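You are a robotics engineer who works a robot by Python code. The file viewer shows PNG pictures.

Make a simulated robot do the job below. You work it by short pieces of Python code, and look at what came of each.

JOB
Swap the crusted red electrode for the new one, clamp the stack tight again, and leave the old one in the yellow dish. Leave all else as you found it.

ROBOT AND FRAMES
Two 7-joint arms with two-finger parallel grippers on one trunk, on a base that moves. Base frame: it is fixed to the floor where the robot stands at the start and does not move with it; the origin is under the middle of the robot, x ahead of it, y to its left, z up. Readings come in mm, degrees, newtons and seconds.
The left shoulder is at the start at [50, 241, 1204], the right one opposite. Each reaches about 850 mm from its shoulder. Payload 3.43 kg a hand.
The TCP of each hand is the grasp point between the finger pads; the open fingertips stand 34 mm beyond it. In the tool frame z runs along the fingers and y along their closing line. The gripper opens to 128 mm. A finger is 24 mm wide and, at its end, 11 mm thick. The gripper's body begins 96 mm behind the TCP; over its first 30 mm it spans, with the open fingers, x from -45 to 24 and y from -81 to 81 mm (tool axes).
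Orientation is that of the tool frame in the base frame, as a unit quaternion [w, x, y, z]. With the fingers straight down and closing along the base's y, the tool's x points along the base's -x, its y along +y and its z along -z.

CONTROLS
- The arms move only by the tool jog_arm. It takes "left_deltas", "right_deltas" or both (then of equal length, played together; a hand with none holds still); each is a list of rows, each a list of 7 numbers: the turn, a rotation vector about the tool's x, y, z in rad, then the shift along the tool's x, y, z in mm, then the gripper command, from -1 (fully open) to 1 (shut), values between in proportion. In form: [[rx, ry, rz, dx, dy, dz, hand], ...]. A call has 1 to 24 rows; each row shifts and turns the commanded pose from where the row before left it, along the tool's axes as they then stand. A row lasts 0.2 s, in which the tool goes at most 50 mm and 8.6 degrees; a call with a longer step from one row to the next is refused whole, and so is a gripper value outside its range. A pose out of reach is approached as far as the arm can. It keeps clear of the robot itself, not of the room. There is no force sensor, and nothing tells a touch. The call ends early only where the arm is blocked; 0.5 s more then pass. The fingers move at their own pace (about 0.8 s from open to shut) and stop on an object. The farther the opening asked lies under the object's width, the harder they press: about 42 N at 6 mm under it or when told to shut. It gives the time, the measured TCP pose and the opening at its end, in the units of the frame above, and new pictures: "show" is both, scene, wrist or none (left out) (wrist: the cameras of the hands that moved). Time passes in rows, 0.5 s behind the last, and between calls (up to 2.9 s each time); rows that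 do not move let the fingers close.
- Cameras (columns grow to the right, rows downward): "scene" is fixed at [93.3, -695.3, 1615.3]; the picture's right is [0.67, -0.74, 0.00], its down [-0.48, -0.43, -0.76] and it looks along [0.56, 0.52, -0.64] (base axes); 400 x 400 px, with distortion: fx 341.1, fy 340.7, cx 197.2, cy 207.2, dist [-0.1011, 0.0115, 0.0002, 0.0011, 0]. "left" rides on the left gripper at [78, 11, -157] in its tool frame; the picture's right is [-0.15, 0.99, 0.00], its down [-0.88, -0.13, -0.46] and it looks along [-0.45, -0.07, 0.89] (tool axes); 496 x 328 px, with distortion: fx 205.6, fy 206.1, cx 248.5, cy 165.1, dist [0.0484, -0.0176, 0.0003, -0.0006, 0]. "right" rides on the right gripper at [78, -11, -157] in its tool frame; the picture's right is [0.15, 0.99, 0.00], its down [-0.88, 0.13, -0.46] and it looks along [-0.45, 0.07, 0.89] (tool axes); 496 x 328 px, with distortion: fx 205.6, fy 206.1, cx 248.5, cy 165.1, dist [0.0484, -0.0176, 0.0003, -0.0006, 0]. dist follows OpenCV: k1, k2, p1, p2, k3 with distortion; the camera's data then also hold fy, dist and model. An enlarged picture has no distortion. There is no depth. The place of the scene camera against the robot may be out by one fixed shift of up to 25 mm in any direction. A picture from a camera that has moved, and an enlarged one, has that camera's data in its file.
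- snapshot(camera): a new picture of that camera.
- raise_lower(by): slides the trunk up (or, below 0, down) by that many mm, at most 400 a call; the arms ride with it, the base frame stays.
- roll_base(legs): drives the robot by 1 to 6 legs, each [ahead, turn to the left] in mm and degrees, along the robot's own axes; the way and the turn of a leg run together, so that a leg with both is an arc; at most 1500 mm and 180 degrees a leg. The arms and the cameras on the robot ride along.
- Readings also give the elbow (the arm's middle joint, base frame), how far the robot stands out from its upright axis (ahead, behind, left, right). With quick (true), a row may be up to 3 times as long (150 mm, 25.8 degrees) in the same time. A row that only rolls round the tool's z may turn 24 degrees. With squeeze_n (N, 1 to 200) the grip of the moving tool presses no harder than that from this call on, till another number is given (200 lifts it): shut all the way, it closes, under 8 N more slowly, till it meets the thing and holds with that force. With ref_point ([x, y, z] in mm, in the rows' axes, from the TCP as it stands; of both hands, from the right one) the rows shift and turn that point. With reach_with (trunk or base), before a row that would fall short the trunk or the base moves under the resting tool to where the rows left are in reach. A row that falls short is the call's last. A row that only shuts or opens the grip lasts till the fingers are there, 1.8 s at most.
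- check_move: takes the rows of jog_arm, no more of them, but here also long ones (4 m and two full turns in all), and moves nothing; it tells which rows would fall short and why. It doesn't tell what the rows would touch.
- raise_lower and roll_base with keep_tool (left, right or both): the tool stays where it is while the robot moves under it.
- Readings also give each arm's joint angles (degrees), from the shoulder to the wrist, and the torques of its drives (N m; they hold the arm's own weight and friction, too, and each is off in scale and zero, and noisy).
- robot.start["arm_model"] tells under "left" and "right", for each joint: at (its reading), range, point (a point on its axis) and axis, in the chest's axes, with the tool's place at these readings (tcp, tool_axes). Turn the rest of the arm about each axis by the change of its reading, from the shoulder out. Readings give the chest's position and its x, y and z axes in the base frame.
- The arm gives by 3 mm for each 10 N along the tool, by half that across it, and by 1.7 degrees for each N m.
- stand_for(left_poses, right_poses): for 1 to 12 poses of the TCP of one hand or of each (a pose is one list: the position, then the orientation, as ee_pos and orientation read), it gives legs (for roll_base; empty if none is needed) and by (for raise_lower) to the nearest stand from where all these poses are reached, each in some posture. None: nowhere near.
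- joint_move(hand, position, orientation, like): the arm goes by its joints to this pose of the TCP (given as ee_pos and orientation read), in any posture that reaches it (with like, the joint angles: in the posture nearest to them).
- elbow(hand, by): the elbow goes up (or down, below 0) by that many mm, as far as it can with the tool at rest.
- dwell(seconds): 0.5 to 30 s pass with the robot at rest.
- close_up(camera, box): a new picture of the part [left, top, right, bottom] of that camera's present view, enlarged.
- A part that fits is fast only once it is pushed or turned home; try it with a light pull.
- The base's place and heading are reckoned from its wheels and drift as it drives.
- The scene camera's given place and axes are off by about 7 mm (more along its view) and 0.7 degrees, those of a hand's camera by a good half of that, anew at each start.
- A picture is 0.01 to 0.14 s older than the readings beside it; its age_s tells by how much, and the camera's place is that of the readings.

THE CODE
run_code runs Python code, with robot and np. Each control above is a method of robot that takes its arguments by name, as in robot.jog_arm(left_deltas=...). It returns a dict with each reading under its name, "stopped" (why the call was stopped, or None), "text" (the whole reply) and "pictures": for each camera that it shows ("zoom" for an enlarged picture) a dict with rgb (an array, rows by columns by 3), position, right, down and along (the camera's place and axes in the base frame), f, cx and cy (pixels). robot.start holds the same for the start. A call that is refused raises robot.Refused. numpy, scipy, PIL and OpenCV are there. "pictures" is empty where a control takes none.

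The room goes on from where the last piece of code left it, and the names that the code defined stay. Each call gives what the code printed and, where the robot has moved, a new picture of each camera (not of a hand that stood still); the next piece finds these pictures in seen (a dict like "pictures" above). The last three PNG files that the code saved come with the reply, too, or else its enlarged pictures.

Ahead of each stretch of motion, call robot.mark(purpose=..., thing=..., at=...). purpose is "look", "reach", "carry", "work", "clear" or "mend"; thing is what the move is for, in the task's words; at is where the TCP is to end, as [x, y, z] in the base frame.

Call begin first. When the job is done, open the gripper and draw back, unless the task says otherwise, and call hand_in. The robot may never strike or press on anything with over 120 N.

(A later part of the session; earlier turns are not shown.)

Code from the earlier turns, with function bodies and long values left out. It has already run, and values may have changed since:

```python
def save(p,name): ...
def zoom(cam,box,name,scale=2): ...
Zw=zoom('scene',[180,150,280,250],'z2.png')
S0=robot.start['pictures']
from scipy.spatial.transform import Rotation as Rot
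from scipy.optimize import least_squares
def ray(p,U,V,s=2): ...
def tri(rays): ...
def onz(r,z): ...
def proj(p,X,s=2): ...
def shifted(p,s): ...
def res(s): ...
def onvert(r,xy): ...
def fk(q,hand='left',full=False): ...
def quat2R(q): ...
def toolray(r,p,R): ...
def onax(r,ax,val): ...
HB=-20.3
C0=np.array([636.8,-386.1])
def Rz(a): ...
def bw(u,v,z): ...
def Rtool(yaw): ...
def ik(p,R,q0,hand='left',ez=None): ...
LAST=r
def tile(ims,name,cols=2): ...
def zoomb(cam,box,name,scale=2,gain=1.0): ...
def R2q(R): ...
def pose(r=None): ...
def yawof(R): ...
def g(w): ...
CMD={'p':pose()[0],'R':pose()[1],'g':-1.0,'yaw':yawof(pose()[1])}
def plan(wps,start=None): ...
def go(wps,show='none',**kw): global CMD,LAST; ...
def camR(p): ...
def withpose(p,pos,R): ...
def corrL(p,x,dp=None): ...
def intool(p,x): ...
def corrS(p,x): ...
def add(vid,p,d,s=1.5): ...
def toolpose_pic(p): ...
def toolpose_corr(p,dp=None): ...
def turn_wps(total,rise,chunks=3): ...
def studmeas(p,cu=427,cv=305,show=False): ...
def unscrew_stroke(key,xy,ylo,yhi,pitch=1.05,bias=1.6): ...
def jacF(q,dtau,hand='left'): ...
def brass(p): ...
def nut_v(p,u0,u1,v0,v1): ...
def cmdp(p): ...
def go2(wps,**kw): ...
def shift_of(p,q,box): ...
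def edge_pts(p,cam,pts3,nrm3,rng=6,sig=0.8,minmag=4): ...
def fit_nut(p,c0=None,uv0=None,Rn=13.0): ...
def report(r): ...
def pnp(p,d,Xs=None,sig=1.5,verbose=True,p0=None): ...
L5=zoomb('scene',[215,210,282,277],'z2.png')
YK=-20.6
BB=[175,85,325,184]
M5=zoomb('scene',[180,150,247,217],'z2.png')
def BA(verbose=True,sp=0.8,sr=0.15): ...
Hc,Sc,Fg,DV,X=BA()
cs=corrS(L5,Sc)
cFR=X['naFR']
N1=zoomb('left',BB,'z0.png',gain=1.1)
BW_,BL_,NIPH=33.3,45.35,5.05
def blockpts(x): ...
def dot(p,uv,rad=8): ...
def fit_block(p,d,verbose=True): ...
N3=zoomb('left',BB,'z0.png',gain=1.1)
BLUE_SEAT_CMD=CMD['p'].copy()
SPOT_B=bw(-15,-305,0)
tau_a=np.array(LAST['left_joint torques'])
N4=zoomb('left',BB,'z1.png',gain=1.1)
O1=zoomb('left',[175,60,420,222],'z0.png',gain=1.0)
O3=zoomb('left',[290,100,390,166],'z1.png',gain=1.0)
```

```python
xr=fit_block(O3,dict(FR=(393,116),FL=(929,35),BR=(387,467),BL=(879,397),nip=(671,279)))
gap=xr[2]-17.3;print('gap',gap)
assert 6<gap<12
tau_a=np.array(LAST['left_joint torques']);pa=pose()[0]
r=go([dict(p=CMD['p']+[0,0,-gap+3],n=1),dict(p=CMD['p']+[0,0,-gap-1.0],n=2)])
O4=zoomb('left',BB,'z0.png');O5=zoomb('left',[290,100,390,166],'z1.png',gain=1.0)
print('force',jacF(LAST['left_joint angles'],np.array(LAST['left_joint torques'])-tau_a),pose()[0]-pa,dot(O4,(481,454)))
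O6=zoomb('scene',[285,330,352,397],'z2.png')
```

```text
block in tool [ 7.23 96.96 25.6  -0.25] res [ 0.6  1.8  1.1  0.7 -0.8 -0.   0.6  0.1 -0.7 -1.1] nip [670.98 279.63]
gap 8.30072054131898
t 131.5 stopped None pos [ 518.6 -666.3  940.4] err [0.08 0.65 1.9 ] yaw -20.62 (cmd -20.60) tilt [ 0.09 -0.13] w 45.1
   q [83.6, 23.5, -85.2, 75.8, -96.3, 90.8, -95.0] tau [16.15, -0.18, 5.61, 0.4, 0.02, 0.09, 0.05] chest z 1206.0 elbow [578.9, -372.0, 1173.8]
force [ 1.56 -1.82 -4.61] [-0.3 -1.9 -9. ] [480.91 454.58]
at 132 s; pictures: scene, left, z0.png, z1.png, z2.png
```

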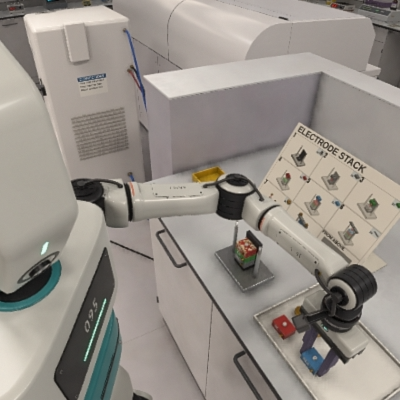

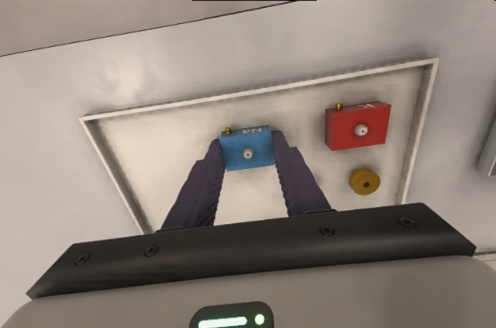

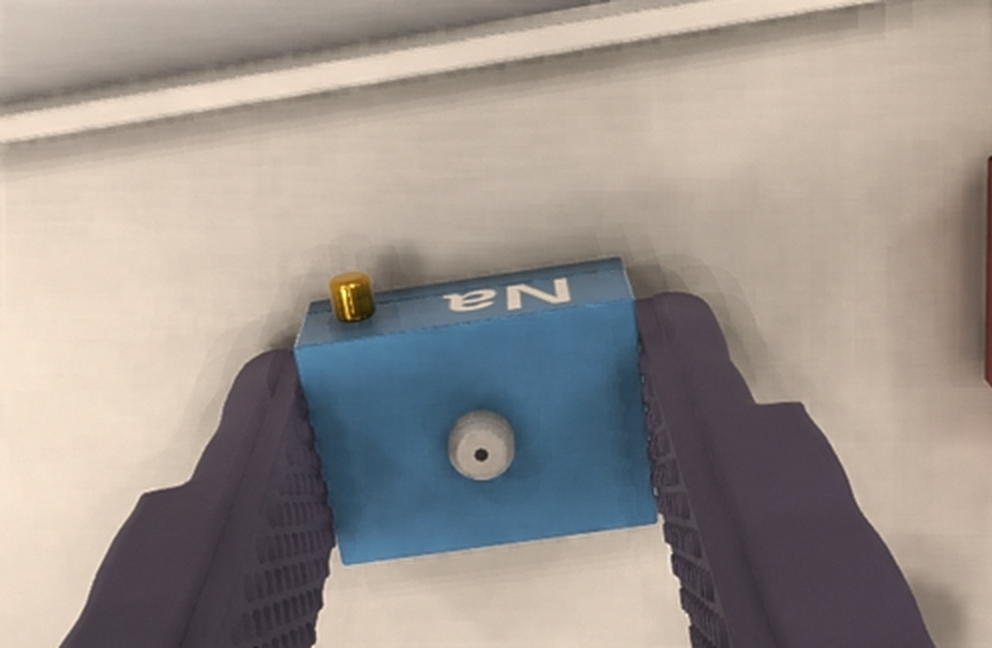

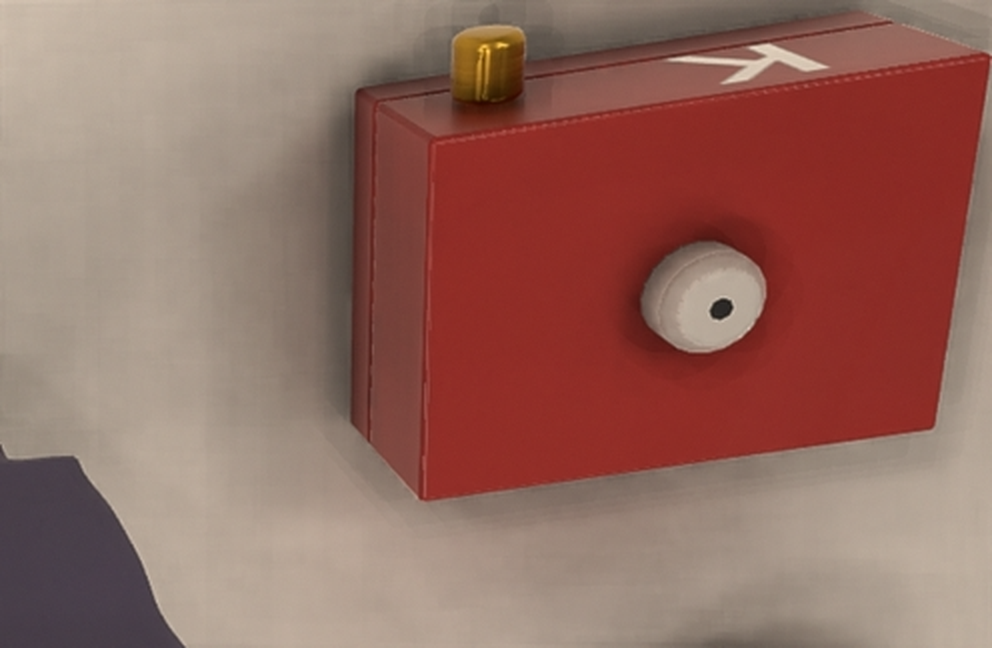

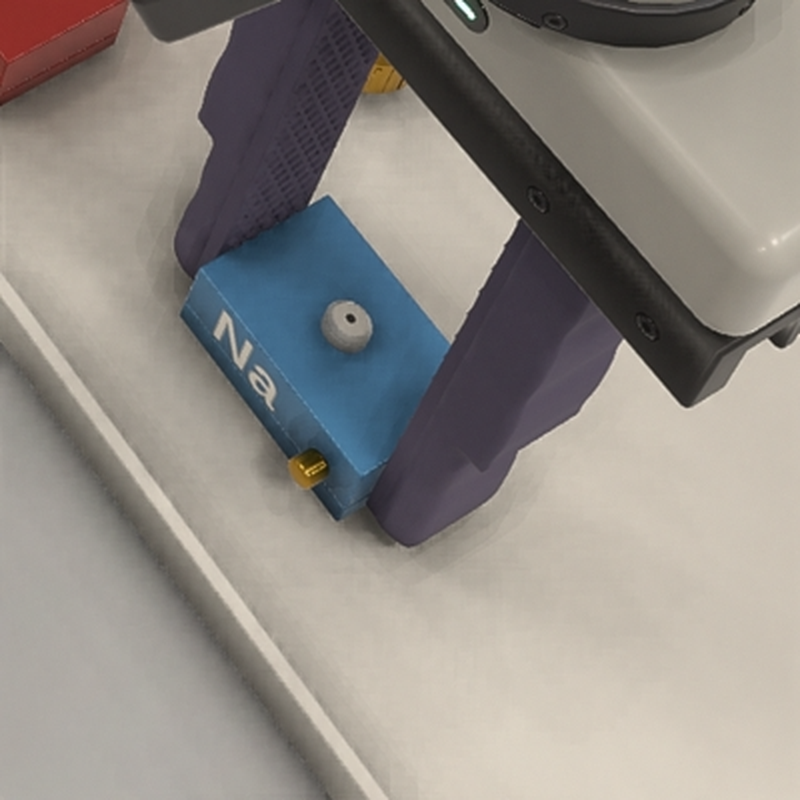

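```python
print(fit_block(O5,dict(FR=(433,139),FL=(990,55),BR=(423,500),BL=(935,429),nip=(721,308))))
BLUE_SPOT_CMD=CMD['p']+[0,0,1.0]
robot.mark(purpose='clear',thing='blue Na electrode',at=[518,-666,975])
r=go([dict(p=BLUE_SPOT_CMD,g=g(54),n=1,hold=1),dict(p=BLUE_SPOT_CMD+[0,0,36],n=2)])
Q0=zoomb('left',BB,'z1.png')
robot.mark(purpose='reach',thing='crusted red electrode',at=[640,-388,1005])
SXY=BLUE_SEAT_CMD[:2]+(CMD['R']@[0.4,-0.25,0])[:2]
r=go([dict(p=cmdp(bw(-12,-230,1050)),n=3),dict(p=cmdp(bw(-4,-100,1086)),n=3),dict(p=np.r_[SXY,1082],n=3),dict(p=np.r_[SXY,1062],n=2),dict(p=np.r_[SXY,1031.5],n=2)])
Q1=zoomb('left',BB,'z0.png',gain=1.1)
Q2=zoomb('scene',[215,210,282,277],'z2.png')
```

```text
block in tool [ 6.95 97.69 18.01 -0.26] res [ 0.5  1.8  1.8  0.7 -0.4  0.5 -0.2 -0.3 -0.8 -1.1] nip [721.28 308.59]
[ 6.95 97.69 18.01 -0.26]
t 132.8 stopped None pos [ 518.9 -666.2  978.1] err [0.38 0.75 2.6 ] yaw -20.51 (cmd -20.60) tilt [ 0.11 -0.02] w 53.7
   q [86.9, 23.6, -83.6, 76.3, -94.1, 94.3, -94.6] tau [17.31, -0.4, 6.24, 0.93, 0.13, 0.23, 0.11] chest z 1206.0 elbow [582.2, -372.1, 1192.2]
t 135.7 stopped None pos [ 640.4 -387.5 1033.3] err [-0.54  0.46  1.8 ] yaw -20.62 (cmd -20.60) tilt [0.13 0.09] w 53.7
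   q [88.6, 77.2, -76.2, 112.1, -85.6, 101.7, -111.7] tau [9.47, 1.47, 6.2, 0.16, 0.08, 0.16, 0.04] chest z 1205.1 elbow [612.4, -94.7, 1207.0]
at 136 s; pictures: scene, left, z1.png, z0.png, z2.png
```

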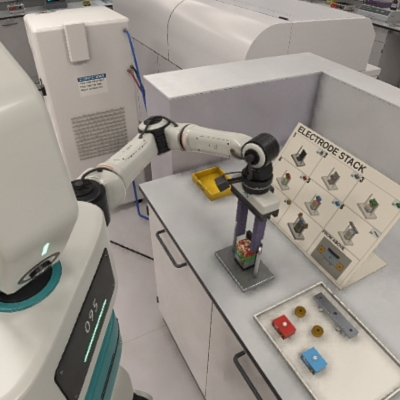

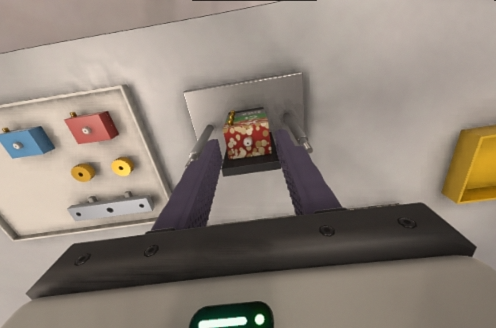

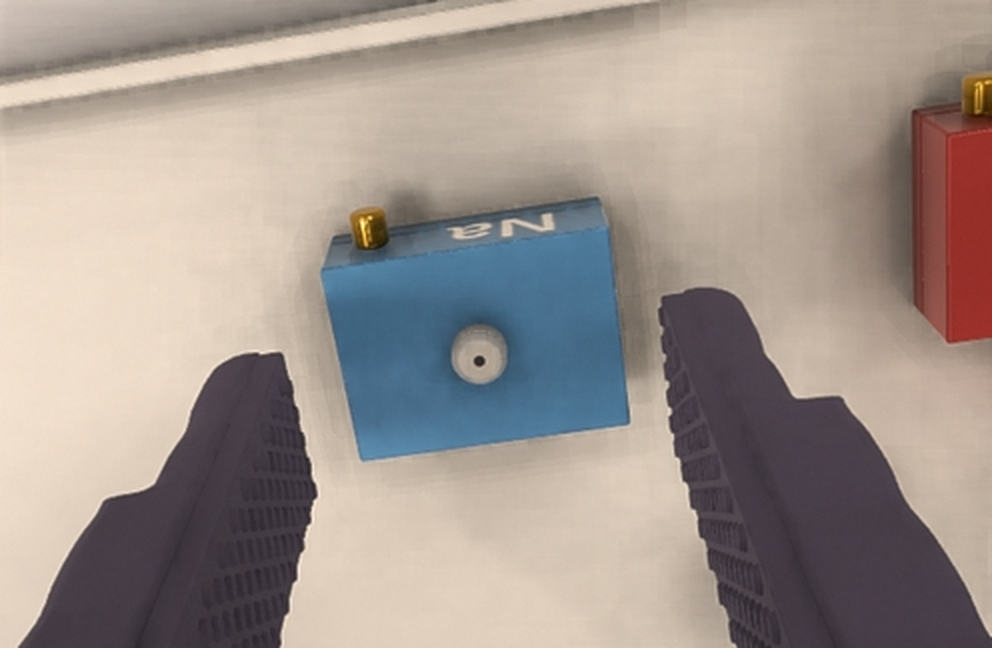

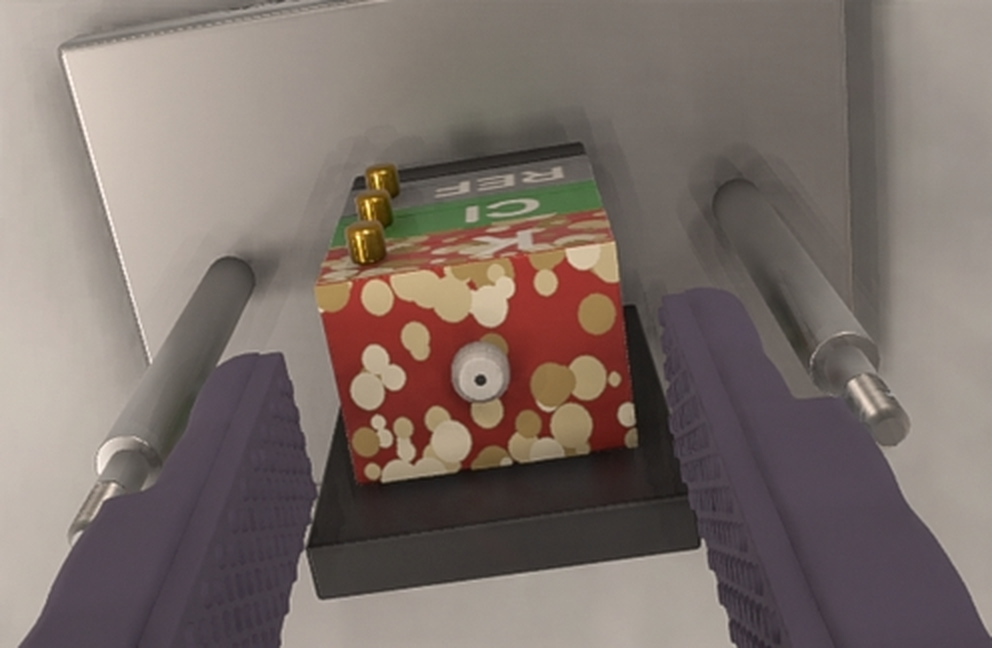

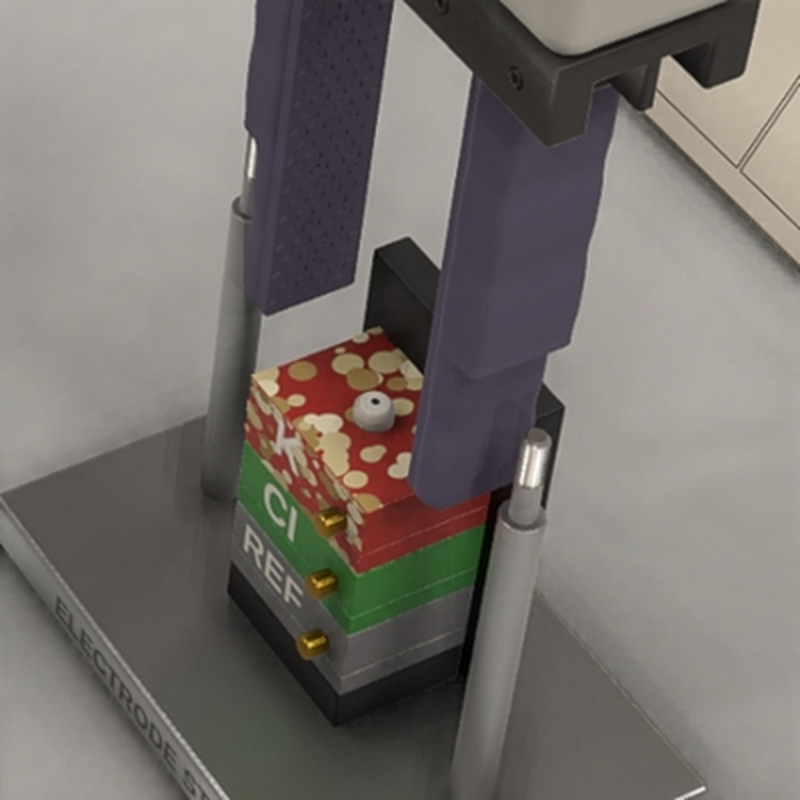

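```python
print('blue parked',fit_block(Q0,dict(FR=(321,270),FL=(607,227),BR=(360,461),BL=(629,424),nip=(479,360))))
xo=fit_block(Q1,dict(FR=(316,286),FL=(615,241),BR=(357,483),BL=(637,446),nip=(480,380)))
dz=xo[2]-17.6;print(dz);assert 26<dz<32
r=go([dict(p=CMD['p']+CMD['R']@[xo[0]-0.3,xo[1]+0.05,dz],n=4),dict(g=1.0,n=1,hold=1)])
RED_SEAT_CMD=CMD['p'].copy()
Q3=zoomb('left',BB,'z0.png',gain=1.1);print(dot(Q3,(480,455)))
Q3f=robot.snapshot(camera='left')['pictures']['left']
Q4=zoomb('scene',[215,210,282,277],'z2.png')
```

```text
block in tool [ 0.42 -0.5  54.13  0.12] res [-0.6  0.3  0.5  0.8  0.5  0.1  0.2  0.1 -0.2 -0.6] nip [478.98 360.7 ]
blue parked [ 0.42 -0.5  54.13  0.12]
block in tool [ 0.94 -0.15 44.32  0.19] res [-0.9 -0.2  0.   0.9  0.   0.2 -0.2 -0.5  0.4 -0.1] nip [480.12 379.83]
26.718394251582943
t 138.0 stopped None pos [ 639.6 -386.6 1007.4] err [-0.71  1.23  2.62] yaw -20.62 (cmd -20.60) tilt [ 0.23 -0.04] w 45.1
   q [85.4, 78.0, -77.7, 113.2, -87.9, 97.6, -111.9] tau [9.31, 1.32, 6.13, 0.01, 0.04, 0.19, 0.08] chest z 1205.1 elbow [615.0, -88.8, 1201.6]
[482.12 457.68]
at 138 s; pictures: scene, left, z0.png, z2.png
```

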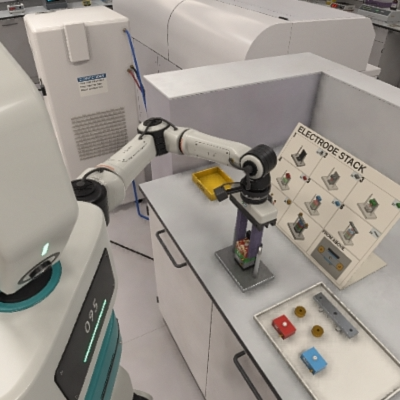

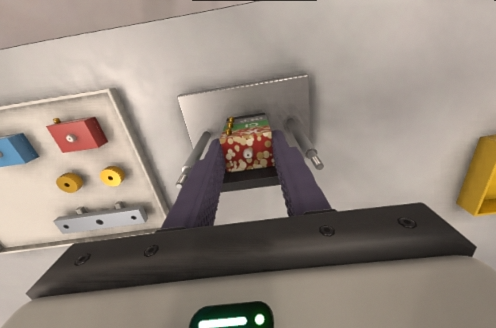

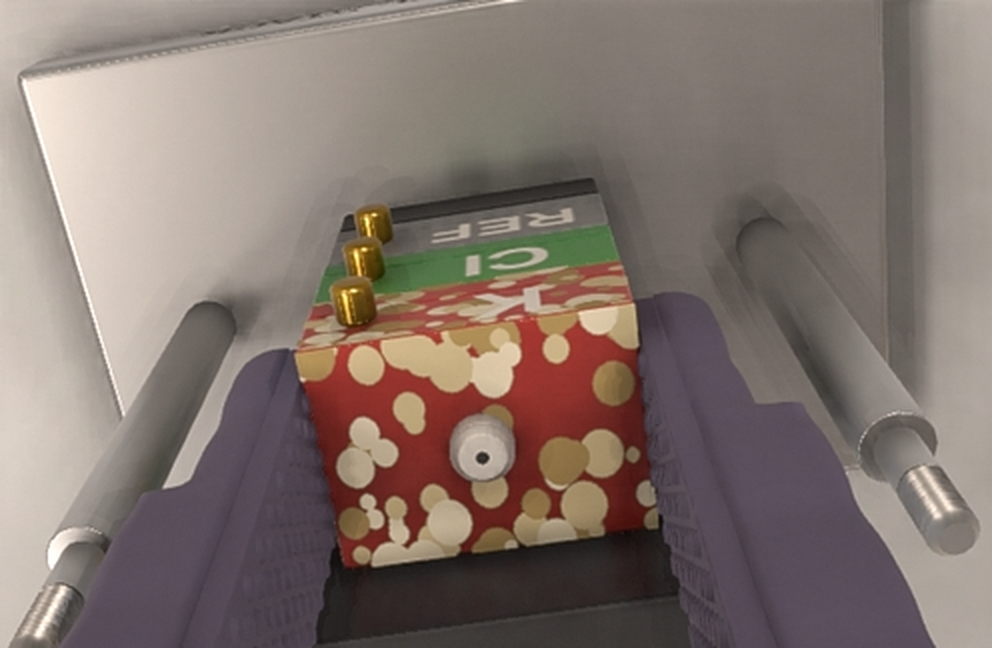

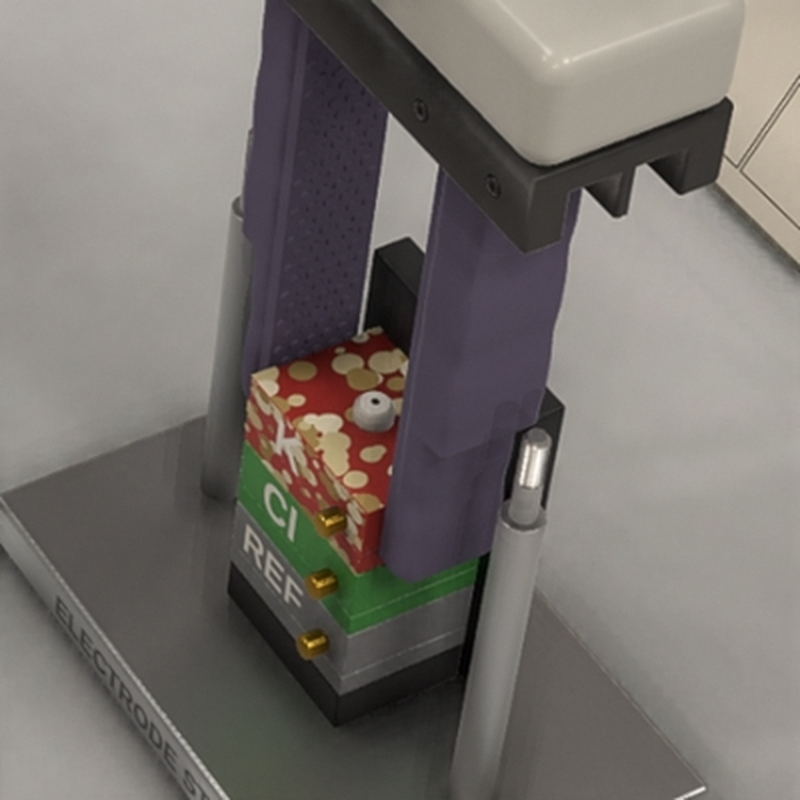

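```python
DISH=bw(114,355,0)
robot.mark(purpose='carry',thing='crusted red electrode to the yellow dish',at=[DISH[0],DISH[1],944])
tau_a=np.array(LAST['left_joint torques'])
r=go([dict(p=CMD['p']+[0,0,9],n=4)])
print('force',jacF(LAST['left_joint angles'],np.array(LAST['left_joint torques'])-tau_a))
RED_UP_CMD=CMD['p'].copy()
R1=zoomb('left',BB,'z0.png',gain=1.1);print(dot(R1,(480,455)))
R1f=robot.snapshot(camera='left')['pictures']['left']
R2=zoomb('scene',[215,210,282,277],'z2.png')
def uv(p): return np.r_[Rz(-HB)[:2,:2]@(np.array(p)[:2]-C0),p[2]]
c5=corrS(M5,Sc);print('side wall foot',uv(onz(ray(c5,0,270),901)),uv(onz(ray(c5,400,165),901)))
print('dish floor',onvert(ray(c5,618,439),bw(169,293.8,0)),onvert(ray(c5,214,341),bw(67.3,425,0)),onvert(ray(corrS(Zw,Sc),297,184),bw(168.5,426,0)))
c0=corrS(S0['scene'],Sc);f=onz(ray(c0,150,180,s=1),901);print('wall front foot',uv(f))
```

```text
t 139.2 stopped None pos [ 640.6 -386.3 1015.1] err [0.29 1.53 1.32] yaw -20.62 (cmd -20.60) tilt [ 0.23 -0.04] w 45.1
   q [86.2, 77.8, -76.9, 112.9, -87.2, 98.9, -111.8] tau [10.05, 0.75, 6.53, -0.07, 0.11, 0.31, 0.13] chest z 1205.1 elbow [610.6, -91.0, 1202.8]
force [ 0.45 -0.77  1.51]
[482.11 457.65]
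side wall foot [ 47.15 496.75 901.  ] [191.92 493.45 901.  ]
dish floor [ 887.68 -155.17  925.24] [858.36 -23.34 912.25] [942.88 -45.35 906.02]
wall front foot [-72.15 501.81 901.  ]
at 139 s; pictures: scene, left, z0.png, z2.png
```

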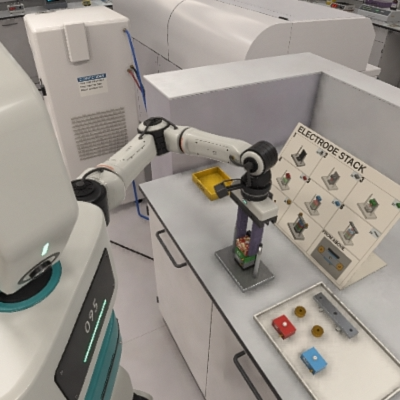

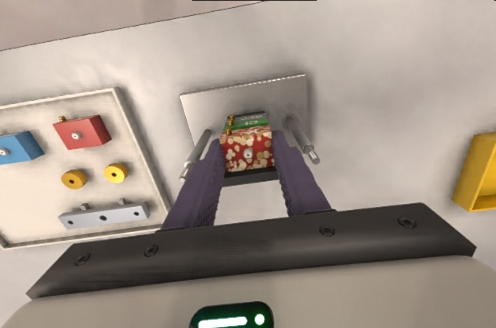

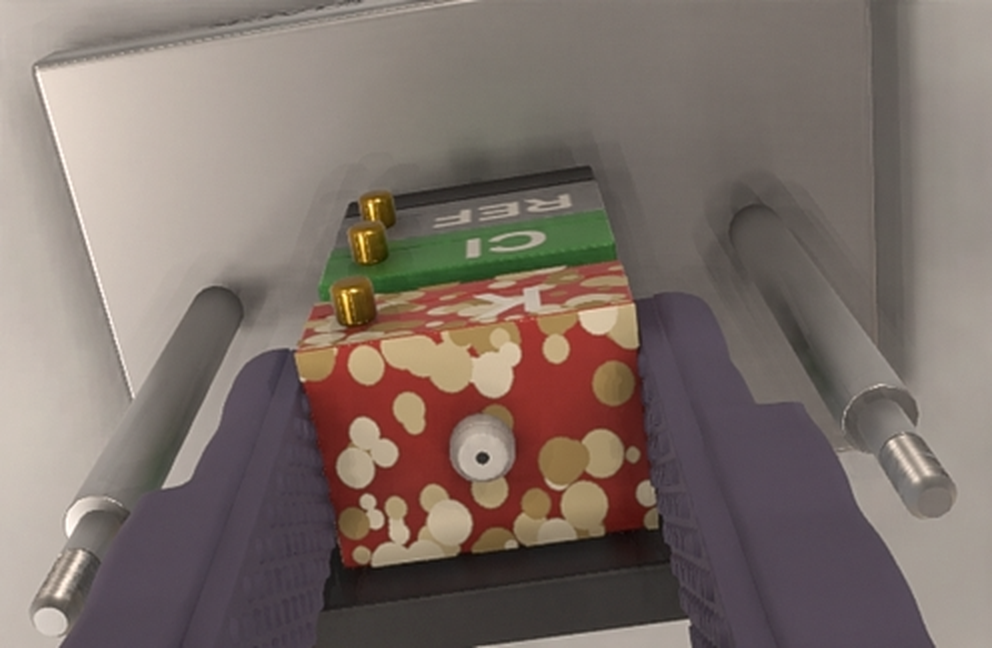

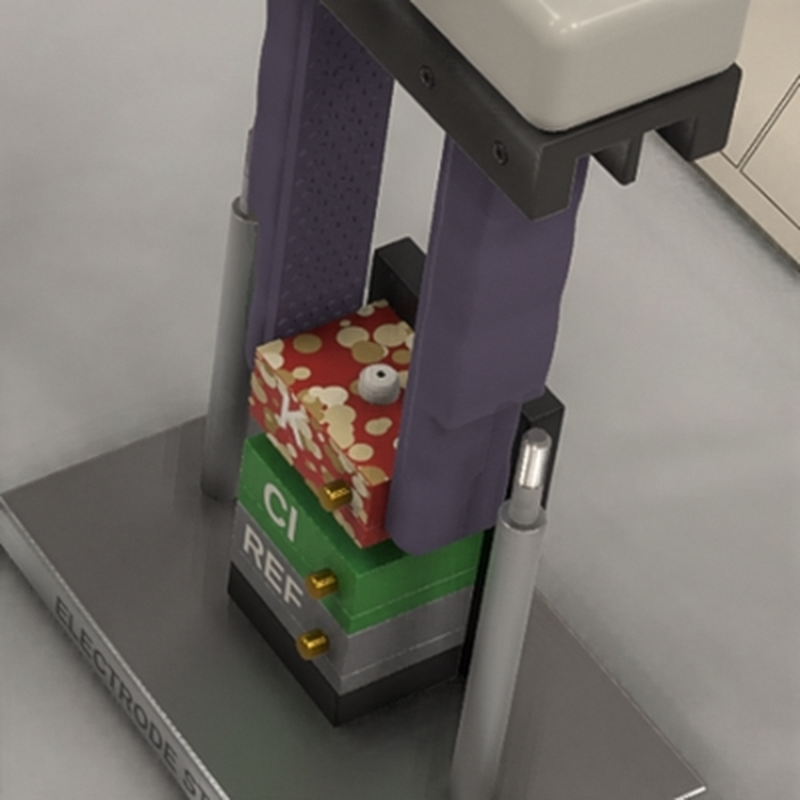

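```python
wps=[dict(p=CMD['p']+CMD['R']@[3,0,-26],n=2),dict(p=cmdp(bw(-4,2,1083)),n=2),dict(p=cmdp(bw(20,110,1084)),yaw=YK+6,n=3),dict(p=cmdp(bw(80,270,1055)),yaw=YK+16,n=4),dict(p=cmdp(bw(110,348,1005)),yaw=YK+20,n=3),dict(p=cmdp(bw(114,355,973)),n=2)]
rows,_=plan(wps);print(robot.check_move(left_deltas=rows)['text'])
r=go(wps)
T1=zoomb('left',[130,60,370,220],'z0.png',gain=1.0)
T2=zoomb('scene',[180,140,257,217],'z1.png')
T3=zoomb('scene',[215,210,282,277],'z2.png')
print(toolpose_pic(T1)[0]-CMD['p'])
```

```text
every row is in reach
t 142.8 stopped None pos [866.9 -90.2 973.4] err [-1.58  2.5   2.6 ] yaw -0.46 (cmd -0.60) tilt [0.12 0.11] w 45.1
   q [78.0, 92.8, -77.6, 57.0, -89.8, 90.6, -162.8] tau [5.54, 6.02, 5.42, 0.56, 0.02, 0.17, 0.15] chest z 1202.9 elbow [576.5, -17.1, 1208.7]
[-1.31  0.63  1.96]
at 143 s; pictures: scene, left, z0.png, z1.png, z2.png
```

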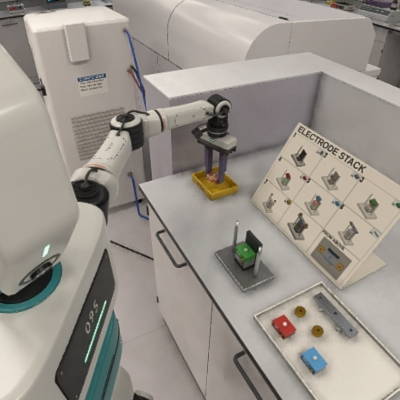

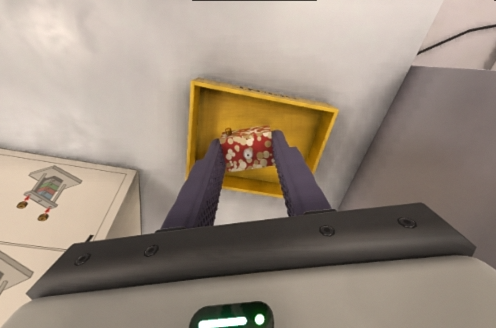

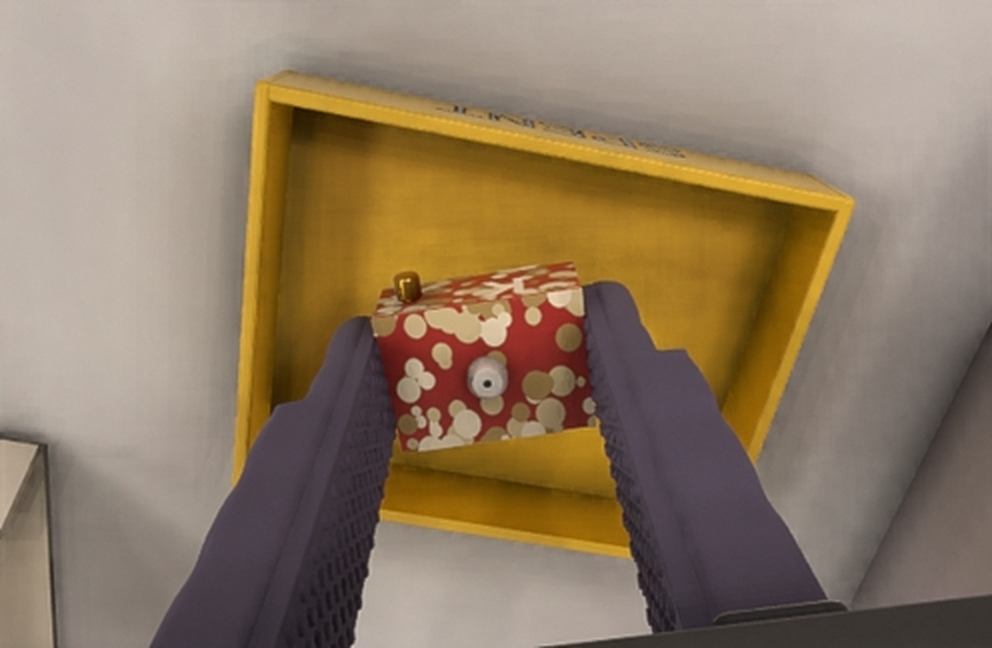

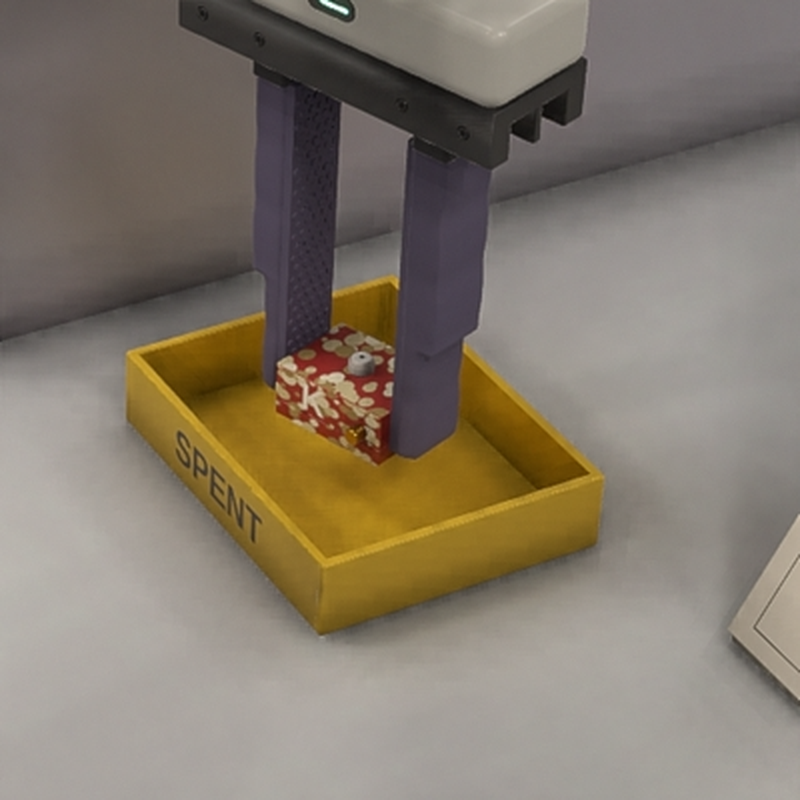

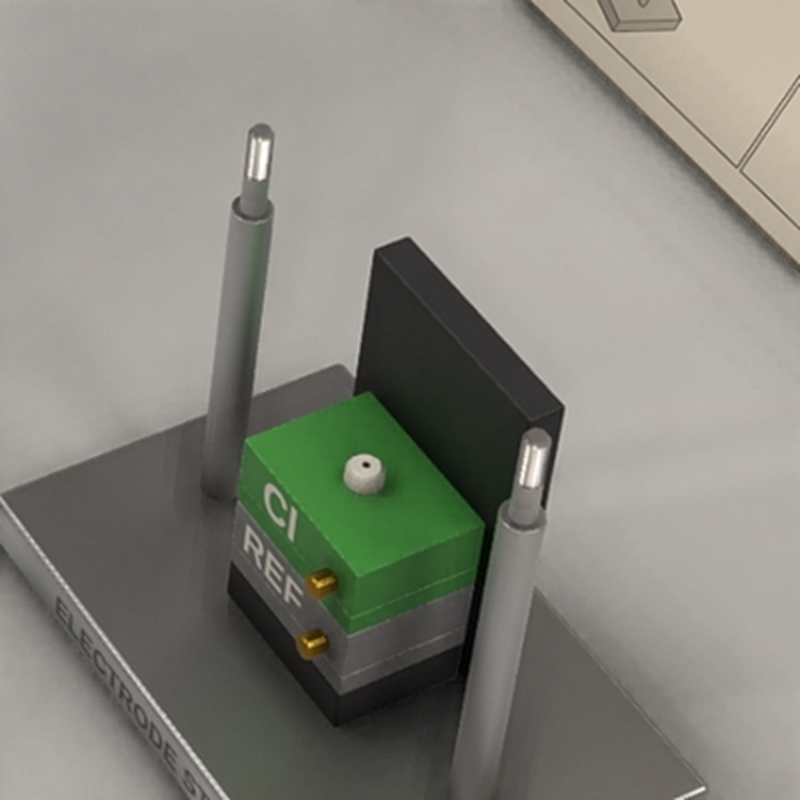

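```python
c1=corrL(T1,Hc)
rim=[onz(ray(c1,*q),931.9) for q in [(258,82),(854,200),(380,521),(630,557)]];print([uv(x) for x in rim])
ub=np.mean([uv(x)[0] for x in rim[2:]])-3
def onu(r,u):
    o,d=r;e=Rz(HB)[:,0];t=(u-uv(o)[0])/(d@e);return uv(o+t*d)
print('floor',onu(ray(c1,410,465),ub),onu(ray(c1,610,498),ub),onvert(ray(corrS(T2,Sc),200,397),bw(67.3,425,0)))
tau_a=np.array(LAST['left_joint torques'])
r=go([dict(p=np.r_[CMD['p'][:2],950],n=2),dict(p=np.r_[CMD['p'][:2],940.8],n=3)])
print('force',jacF(LAST['left_joint angles'],np.array(LAST['left_joint torques'])-tau_a))
T4=zoomb('left',BB,'z0.png',gain=1.0);T5=zoomb('scene',[180,140,257,217],'z1.png');print(toolpose_pic(T4)[0])
```

```text
[array([ 66.24, 296.48, 931.9 ]), array([ 65.41, 431.76, 931.9 ]), array([173.32, 337.1 , 931.9 ]), array([172.05, 408.28, 931.9 ])]
floor [169.68 342.79 905.5 ] [169.68 405.36 905.41] [861.45 -27.   914.32]
t 144.0 stopped None pos [868.8 -91.  942.1] err [0.32 1.7  1.3 ] yaw -0.46 (cmd -0.60) tilt [ 0.11 -0.  ] w 45.1
   q [74.5, 92.6, -81.0, 56.6, -85.9, 84.9, -163.1] tau [5.13, 6.49, 5.52, -0.25, 0.08, 0.16, 0.08] chest z 1202.9 elbow [575.8, -19.1, 1205.6]
force [-0.43  1.26 -0.17]
[867.46 -91.33 943.76]
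at 144 s; pictures: scene, left, z0.png, z1.png
```

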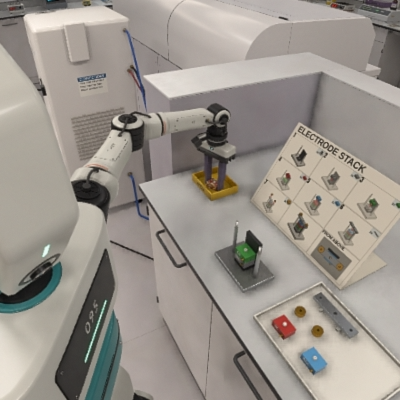

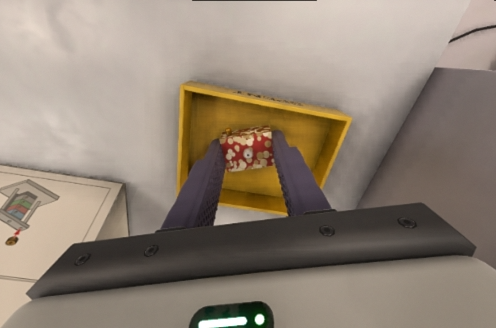

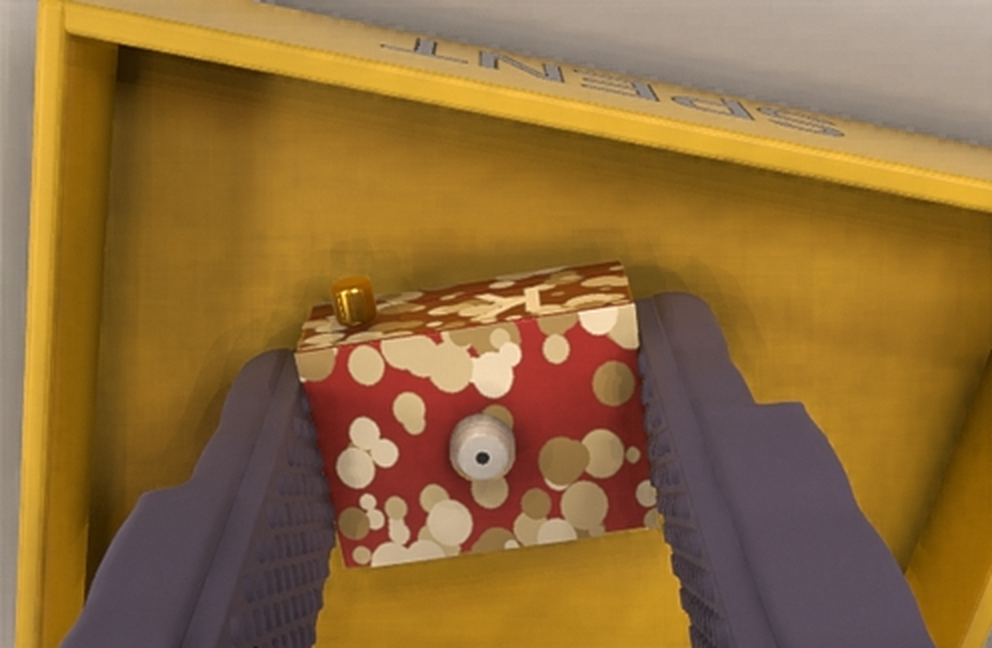

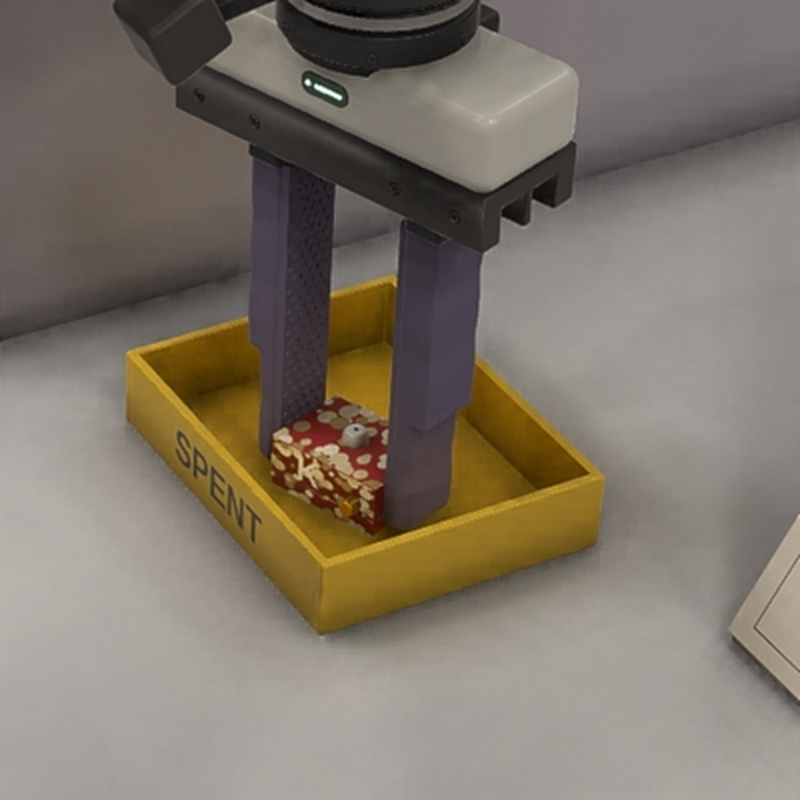

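```python
tau_a=np.array(LAST['left_joint torques']);pa=pose()[0]
r=go([dict(p=CMD['p']+[0,0,-3.5],n=2)])
print('force',jacF(LAST['left_joint angles'],np.array(LAST['left_joint torques'])-tau_a),pose()[0]-pa)
T6=zoomb('scene',[180,140,257,217],'z1.png')
print(shift_of(T5,T6,(300,410,380,470)),proj(corrS(T5,Sc),[868,-91,922])-proj(corrS(T5,Sc),[868,-91,923]))
```

```text
t 144.6 stopped None pos [866.8 -89.9 942.8] err [-1.68  2.8   5.5 ] yaw -0.34 (cmd -0.60) tilt [ 0.23 -0.  ] w 45.1
   q [74.3, 92.5, -81.1, 56.4, -85.7, 84.6, -163.2] tau [3.1, 4.69, 3.84, -0.07, 0.21, 0.16, 0.01] chest z 1203.3 elbow [575.8, -19.1, 1205.6]
force [ 0.96 -0.07 -8.6 ] [-2.   1.1  0.7]
(array([-0.02,  1.53]), 0.9838840365409851) [-0.13  2.38]
at 145 s; pictures: scene, z1.png
```

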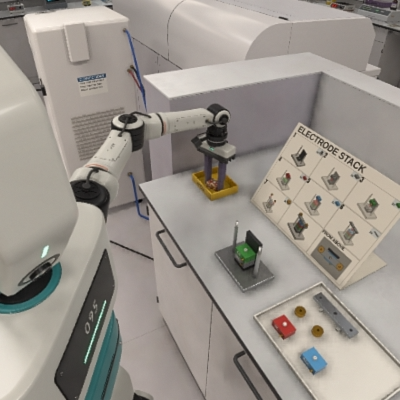

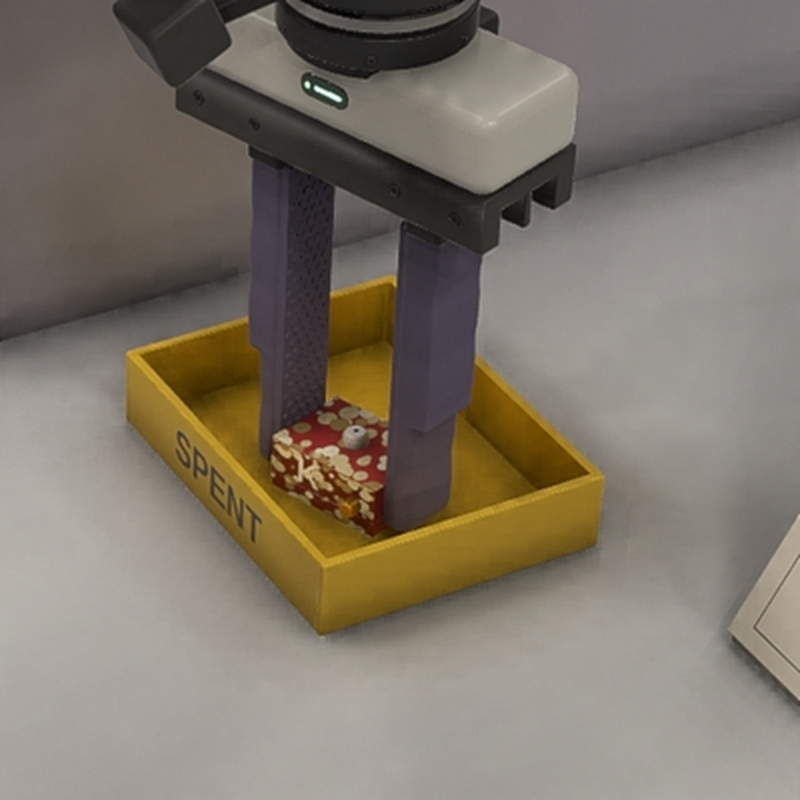

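```python
robot.mark(purpose='clear',thing='crusted red electrode',at=[868,-91,1000])
r=go([dict(p=CMD['p']+[0,0,2.6],n=1),dict(g=g(56),n=1,hold=1),dict(p=CMD['p']+[0,0,60],n=2)])
NEW_CMD=BLUE_SPOT_CMD+Rtool(YK)@[6.95-0.3,97.69,0]
robot.mark(purpose='reach',thing='new red electrode',at=[546,-572,941])
r=go([dict(p=cmdp(bw(85,265,1062)),yaw=YK+16,n=3),dict(p=cmdp(bw(25,90,1088)),yaw=YK+7,n=4),dict(p=cmdp(bw(-12,-100,1084)),yaw=YK+1,n=5),dict(p=np.r_[NEW_CMD[:2]+[3,10],1025],yaw=-20.3,n=3),dict(p=np.r_[NEW_CMD[:2],990],n=1),dict(p=np.r_[NEW_CMD[:2],966],n=2)])
U1=zoomb('left',BB,'z0.png',gain=1.0);U2=zoomb('scene',[180,140,257,217],'z1.png')
```

```text
t 146.5 stopped None pos [867.6 -91.5 999.5] err [-0.88  1.2   2.2 ] yaw -0.34 (cmd -0.60) tilt [ 0.23 -0.  ] w 56.1
   q [78.8, 92.6, -72.5, 56.7, -93.1, 95.4, -163.0] tau [4.89, 4.3, 5.38, 0.28, 0.04, 0.32, 0.01] chest z 1202.7 elbow [578.1, -20.1, 1207.4]
t 150.9 stopped None pos [ 547.2 -571.7  967. ] err [0.54 1.47 1.  ] yaw -20.04 (cmd -20.30) tilt [ 0.23 -0.04] w 56.1
   q [83.8, 41.9, -82.1, 97.1, -94.3, 94.3, -91.8] tau [15.44, 1.68, 6.46, 0.66, 0.09, 0.2, 0.11] chest z 1205.8 elbow [623.1, -283.5, 1179.8]
at 151 s; pictures: scene, left, z0.png, z1.png
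```

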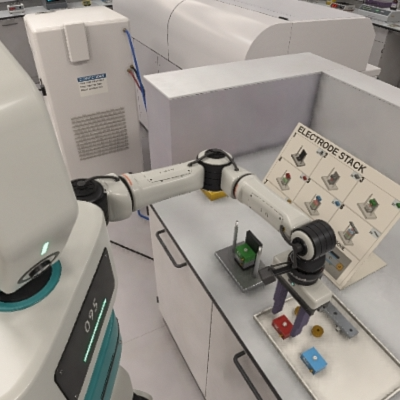

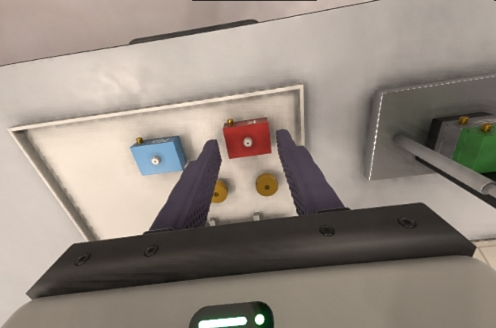

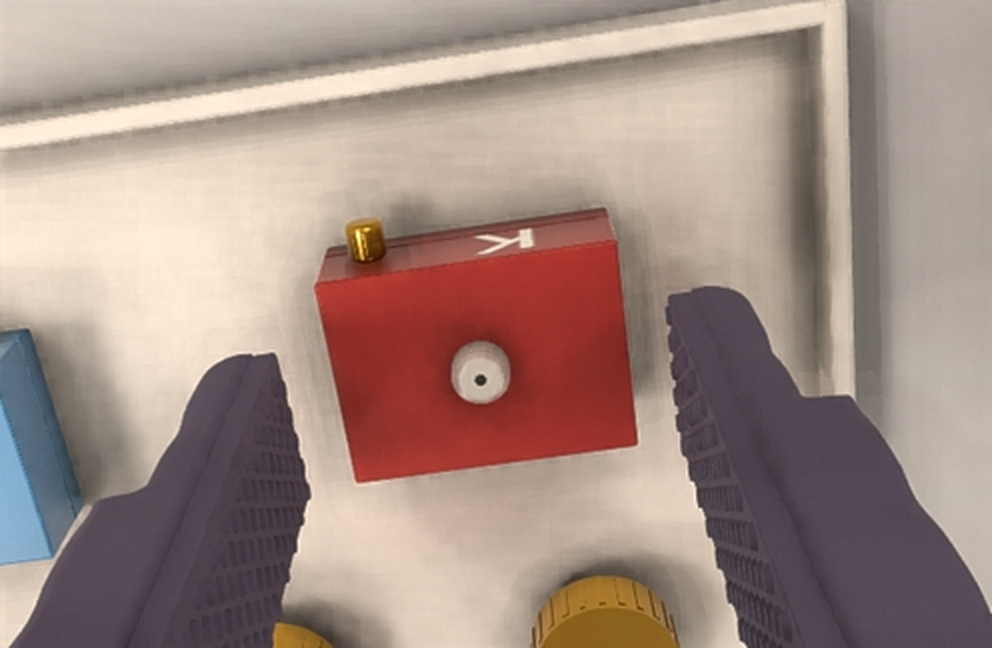

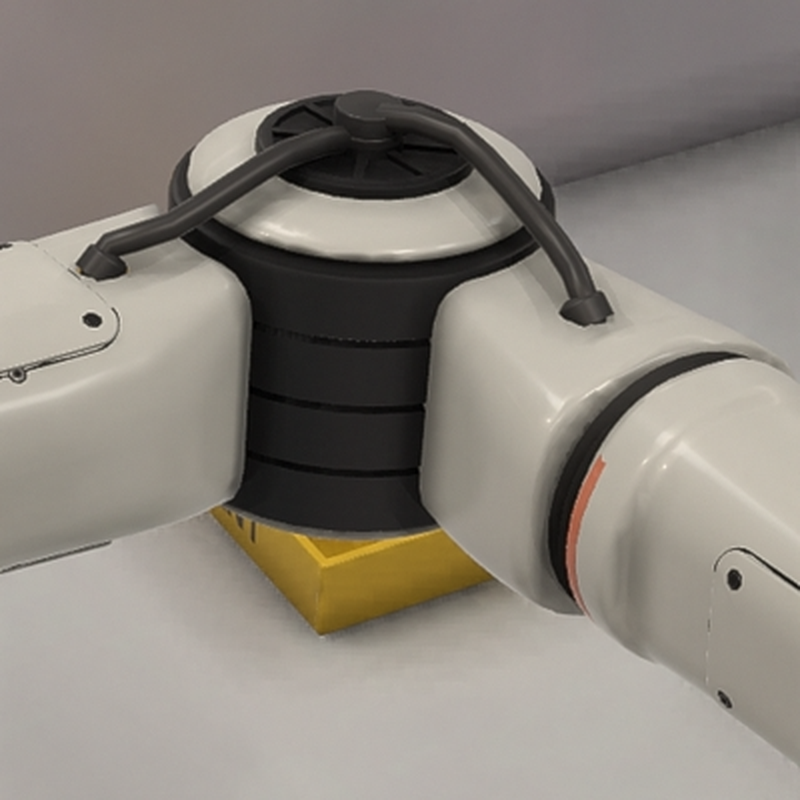

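```python
xn=fit_block(U1,dict(FR=(315,286),FL=(616,240),BR=(357,483),BL=(637,444),nip=(480,380)))
dz=xn[2]-17.6;assert 24<dz<30
r=go([dict(p=CMD['p']+CMD['R']@[xn[0]-0.3,xn[1]+0.05,dz],n=3),dict(g=1.0,n=1,hold=1)])
U3=zoomb('left',BB,'z0.png',gain=1.1);print(dot(U3,(480,455)))
```

```text
block in tool [ 1.15 -0.11 43.88  0.02] res [-0.6 -0.3 -0.8  0.8  0.2  0.4  0.4  0.7  0.4 -0.7] nip [480.21 379.78]
t 153.1 stopped None pos [ 547.6 -571.1  940.5] err [1.76 1.83 0.78] yaw -20.04 (cmd -20.30) tilt [ 0.23 -0.04] w 45.1
   q [81.3, 41.8, -83.3, 96.9, -96.5, 91.6, -92.0] tau [14.97, 1.13, 6.45, 0.98, 0.06, 0.24, 0.09] chest z 1205.8 elbow [620.9, -281.6, 1170.7]
[480.67 453.87]
at 153 s; pictures: scene, left, z0.png
```

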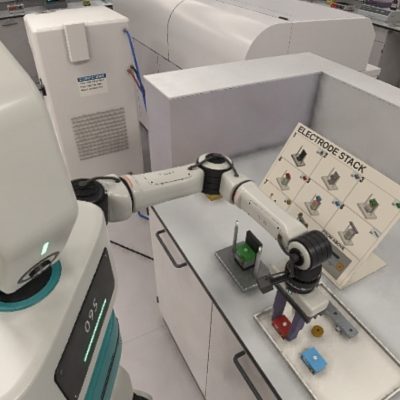

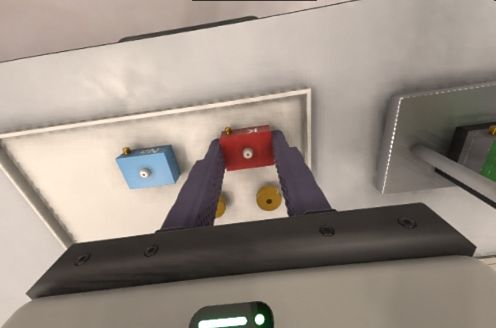

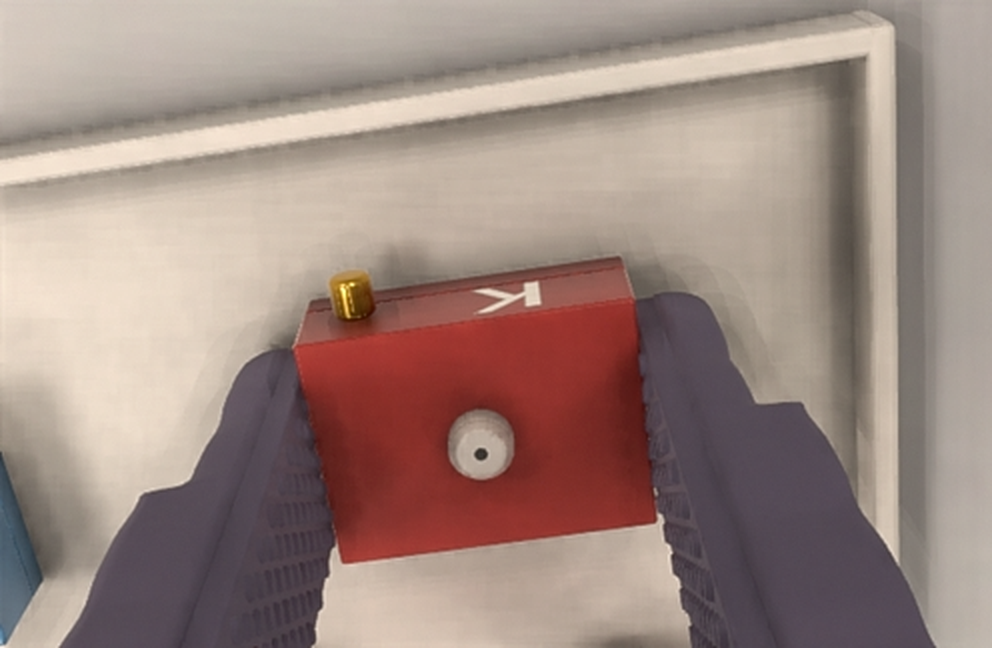

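```python
robot.mark(purpose='carry',thing='new red electrode onto the green one',at=[640,-388,1005])
fr=Rtool(YK)@[1,0,0]
r=go([dict(p=CMD['p']+[0,0,14],n=1),dict(p=cmdp(bw(-19,-195,1010)),n=2),dict(p=cmdp(bw(-14,-140,1082)),n=3),dict(p=np.r_[RED_UP_CMD[:2],1084]+6*fr+[-5,-15,0],yaw=YK,n=3),
      dict(p=np.r_[RED_UP_CMD[:2],1068]+3*fr,n=1),dict(p=np.r_[RED_UP_CMD[:2],1035]+2.5*fr,n=2),dict(p=RED_UP_CMD+[0,0,1]+0.6*fr,n=3)])
V1=zoomb('left',BB,'z0.png',gain=1.1);print(dot(V1,(480,455)))
V2=zoomb('scene',[215,210,282,277],'z2.png')
FEAT=dict(stL=(900,465,965,525),stR=(25,590,80,645),plFR=(15,40,75,100),blkFL=(560,150,620,200),cl=(450,215,560,265),pinG=(340,215,400,270),shL=(835,375,925,440))
for k,bx in FEAT.items(): print(k,shift_of(R1,V1,bx))
```

```text
t 156.6 stopped None pos [ 641.4 -385.8 1016.7] err [1.65 1.82 1.92] yaw -20.62 (cmd -20.60) tilt [-0.13 -0.09] w 45.1
   q [89.8, 77.8, -80.6, 112.6, -86.3, 98.4, -112.1] tau [9.01, 1.19, 6.27, -0.1, 0.07, 0.1, 0.04] chest z 1203.5 elbow [614.2, -88.8, 1204.4]
[480.69 454.07]
stL (array([ -5.12, -10.94]), 0.960316002368927)
stR (array([  3.85, -11.62]), 0.9537572860717773)
plFR (array([ 4.42, -2.13]), 0.9849415421485901)
blkFL (array([ 0.33, -3.06]), 0.9633296728134155)
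cl (array([-0.22, -4.4 ]), 0.9521641731262207)
pinG (array([ 1.54, -4.1 ]), 0.9486098289489746)
shL (array([-3.52, -8.18]), 0.9484274387359619)
at 157 s; pictures: scene, left, z0.png, z2.png
```

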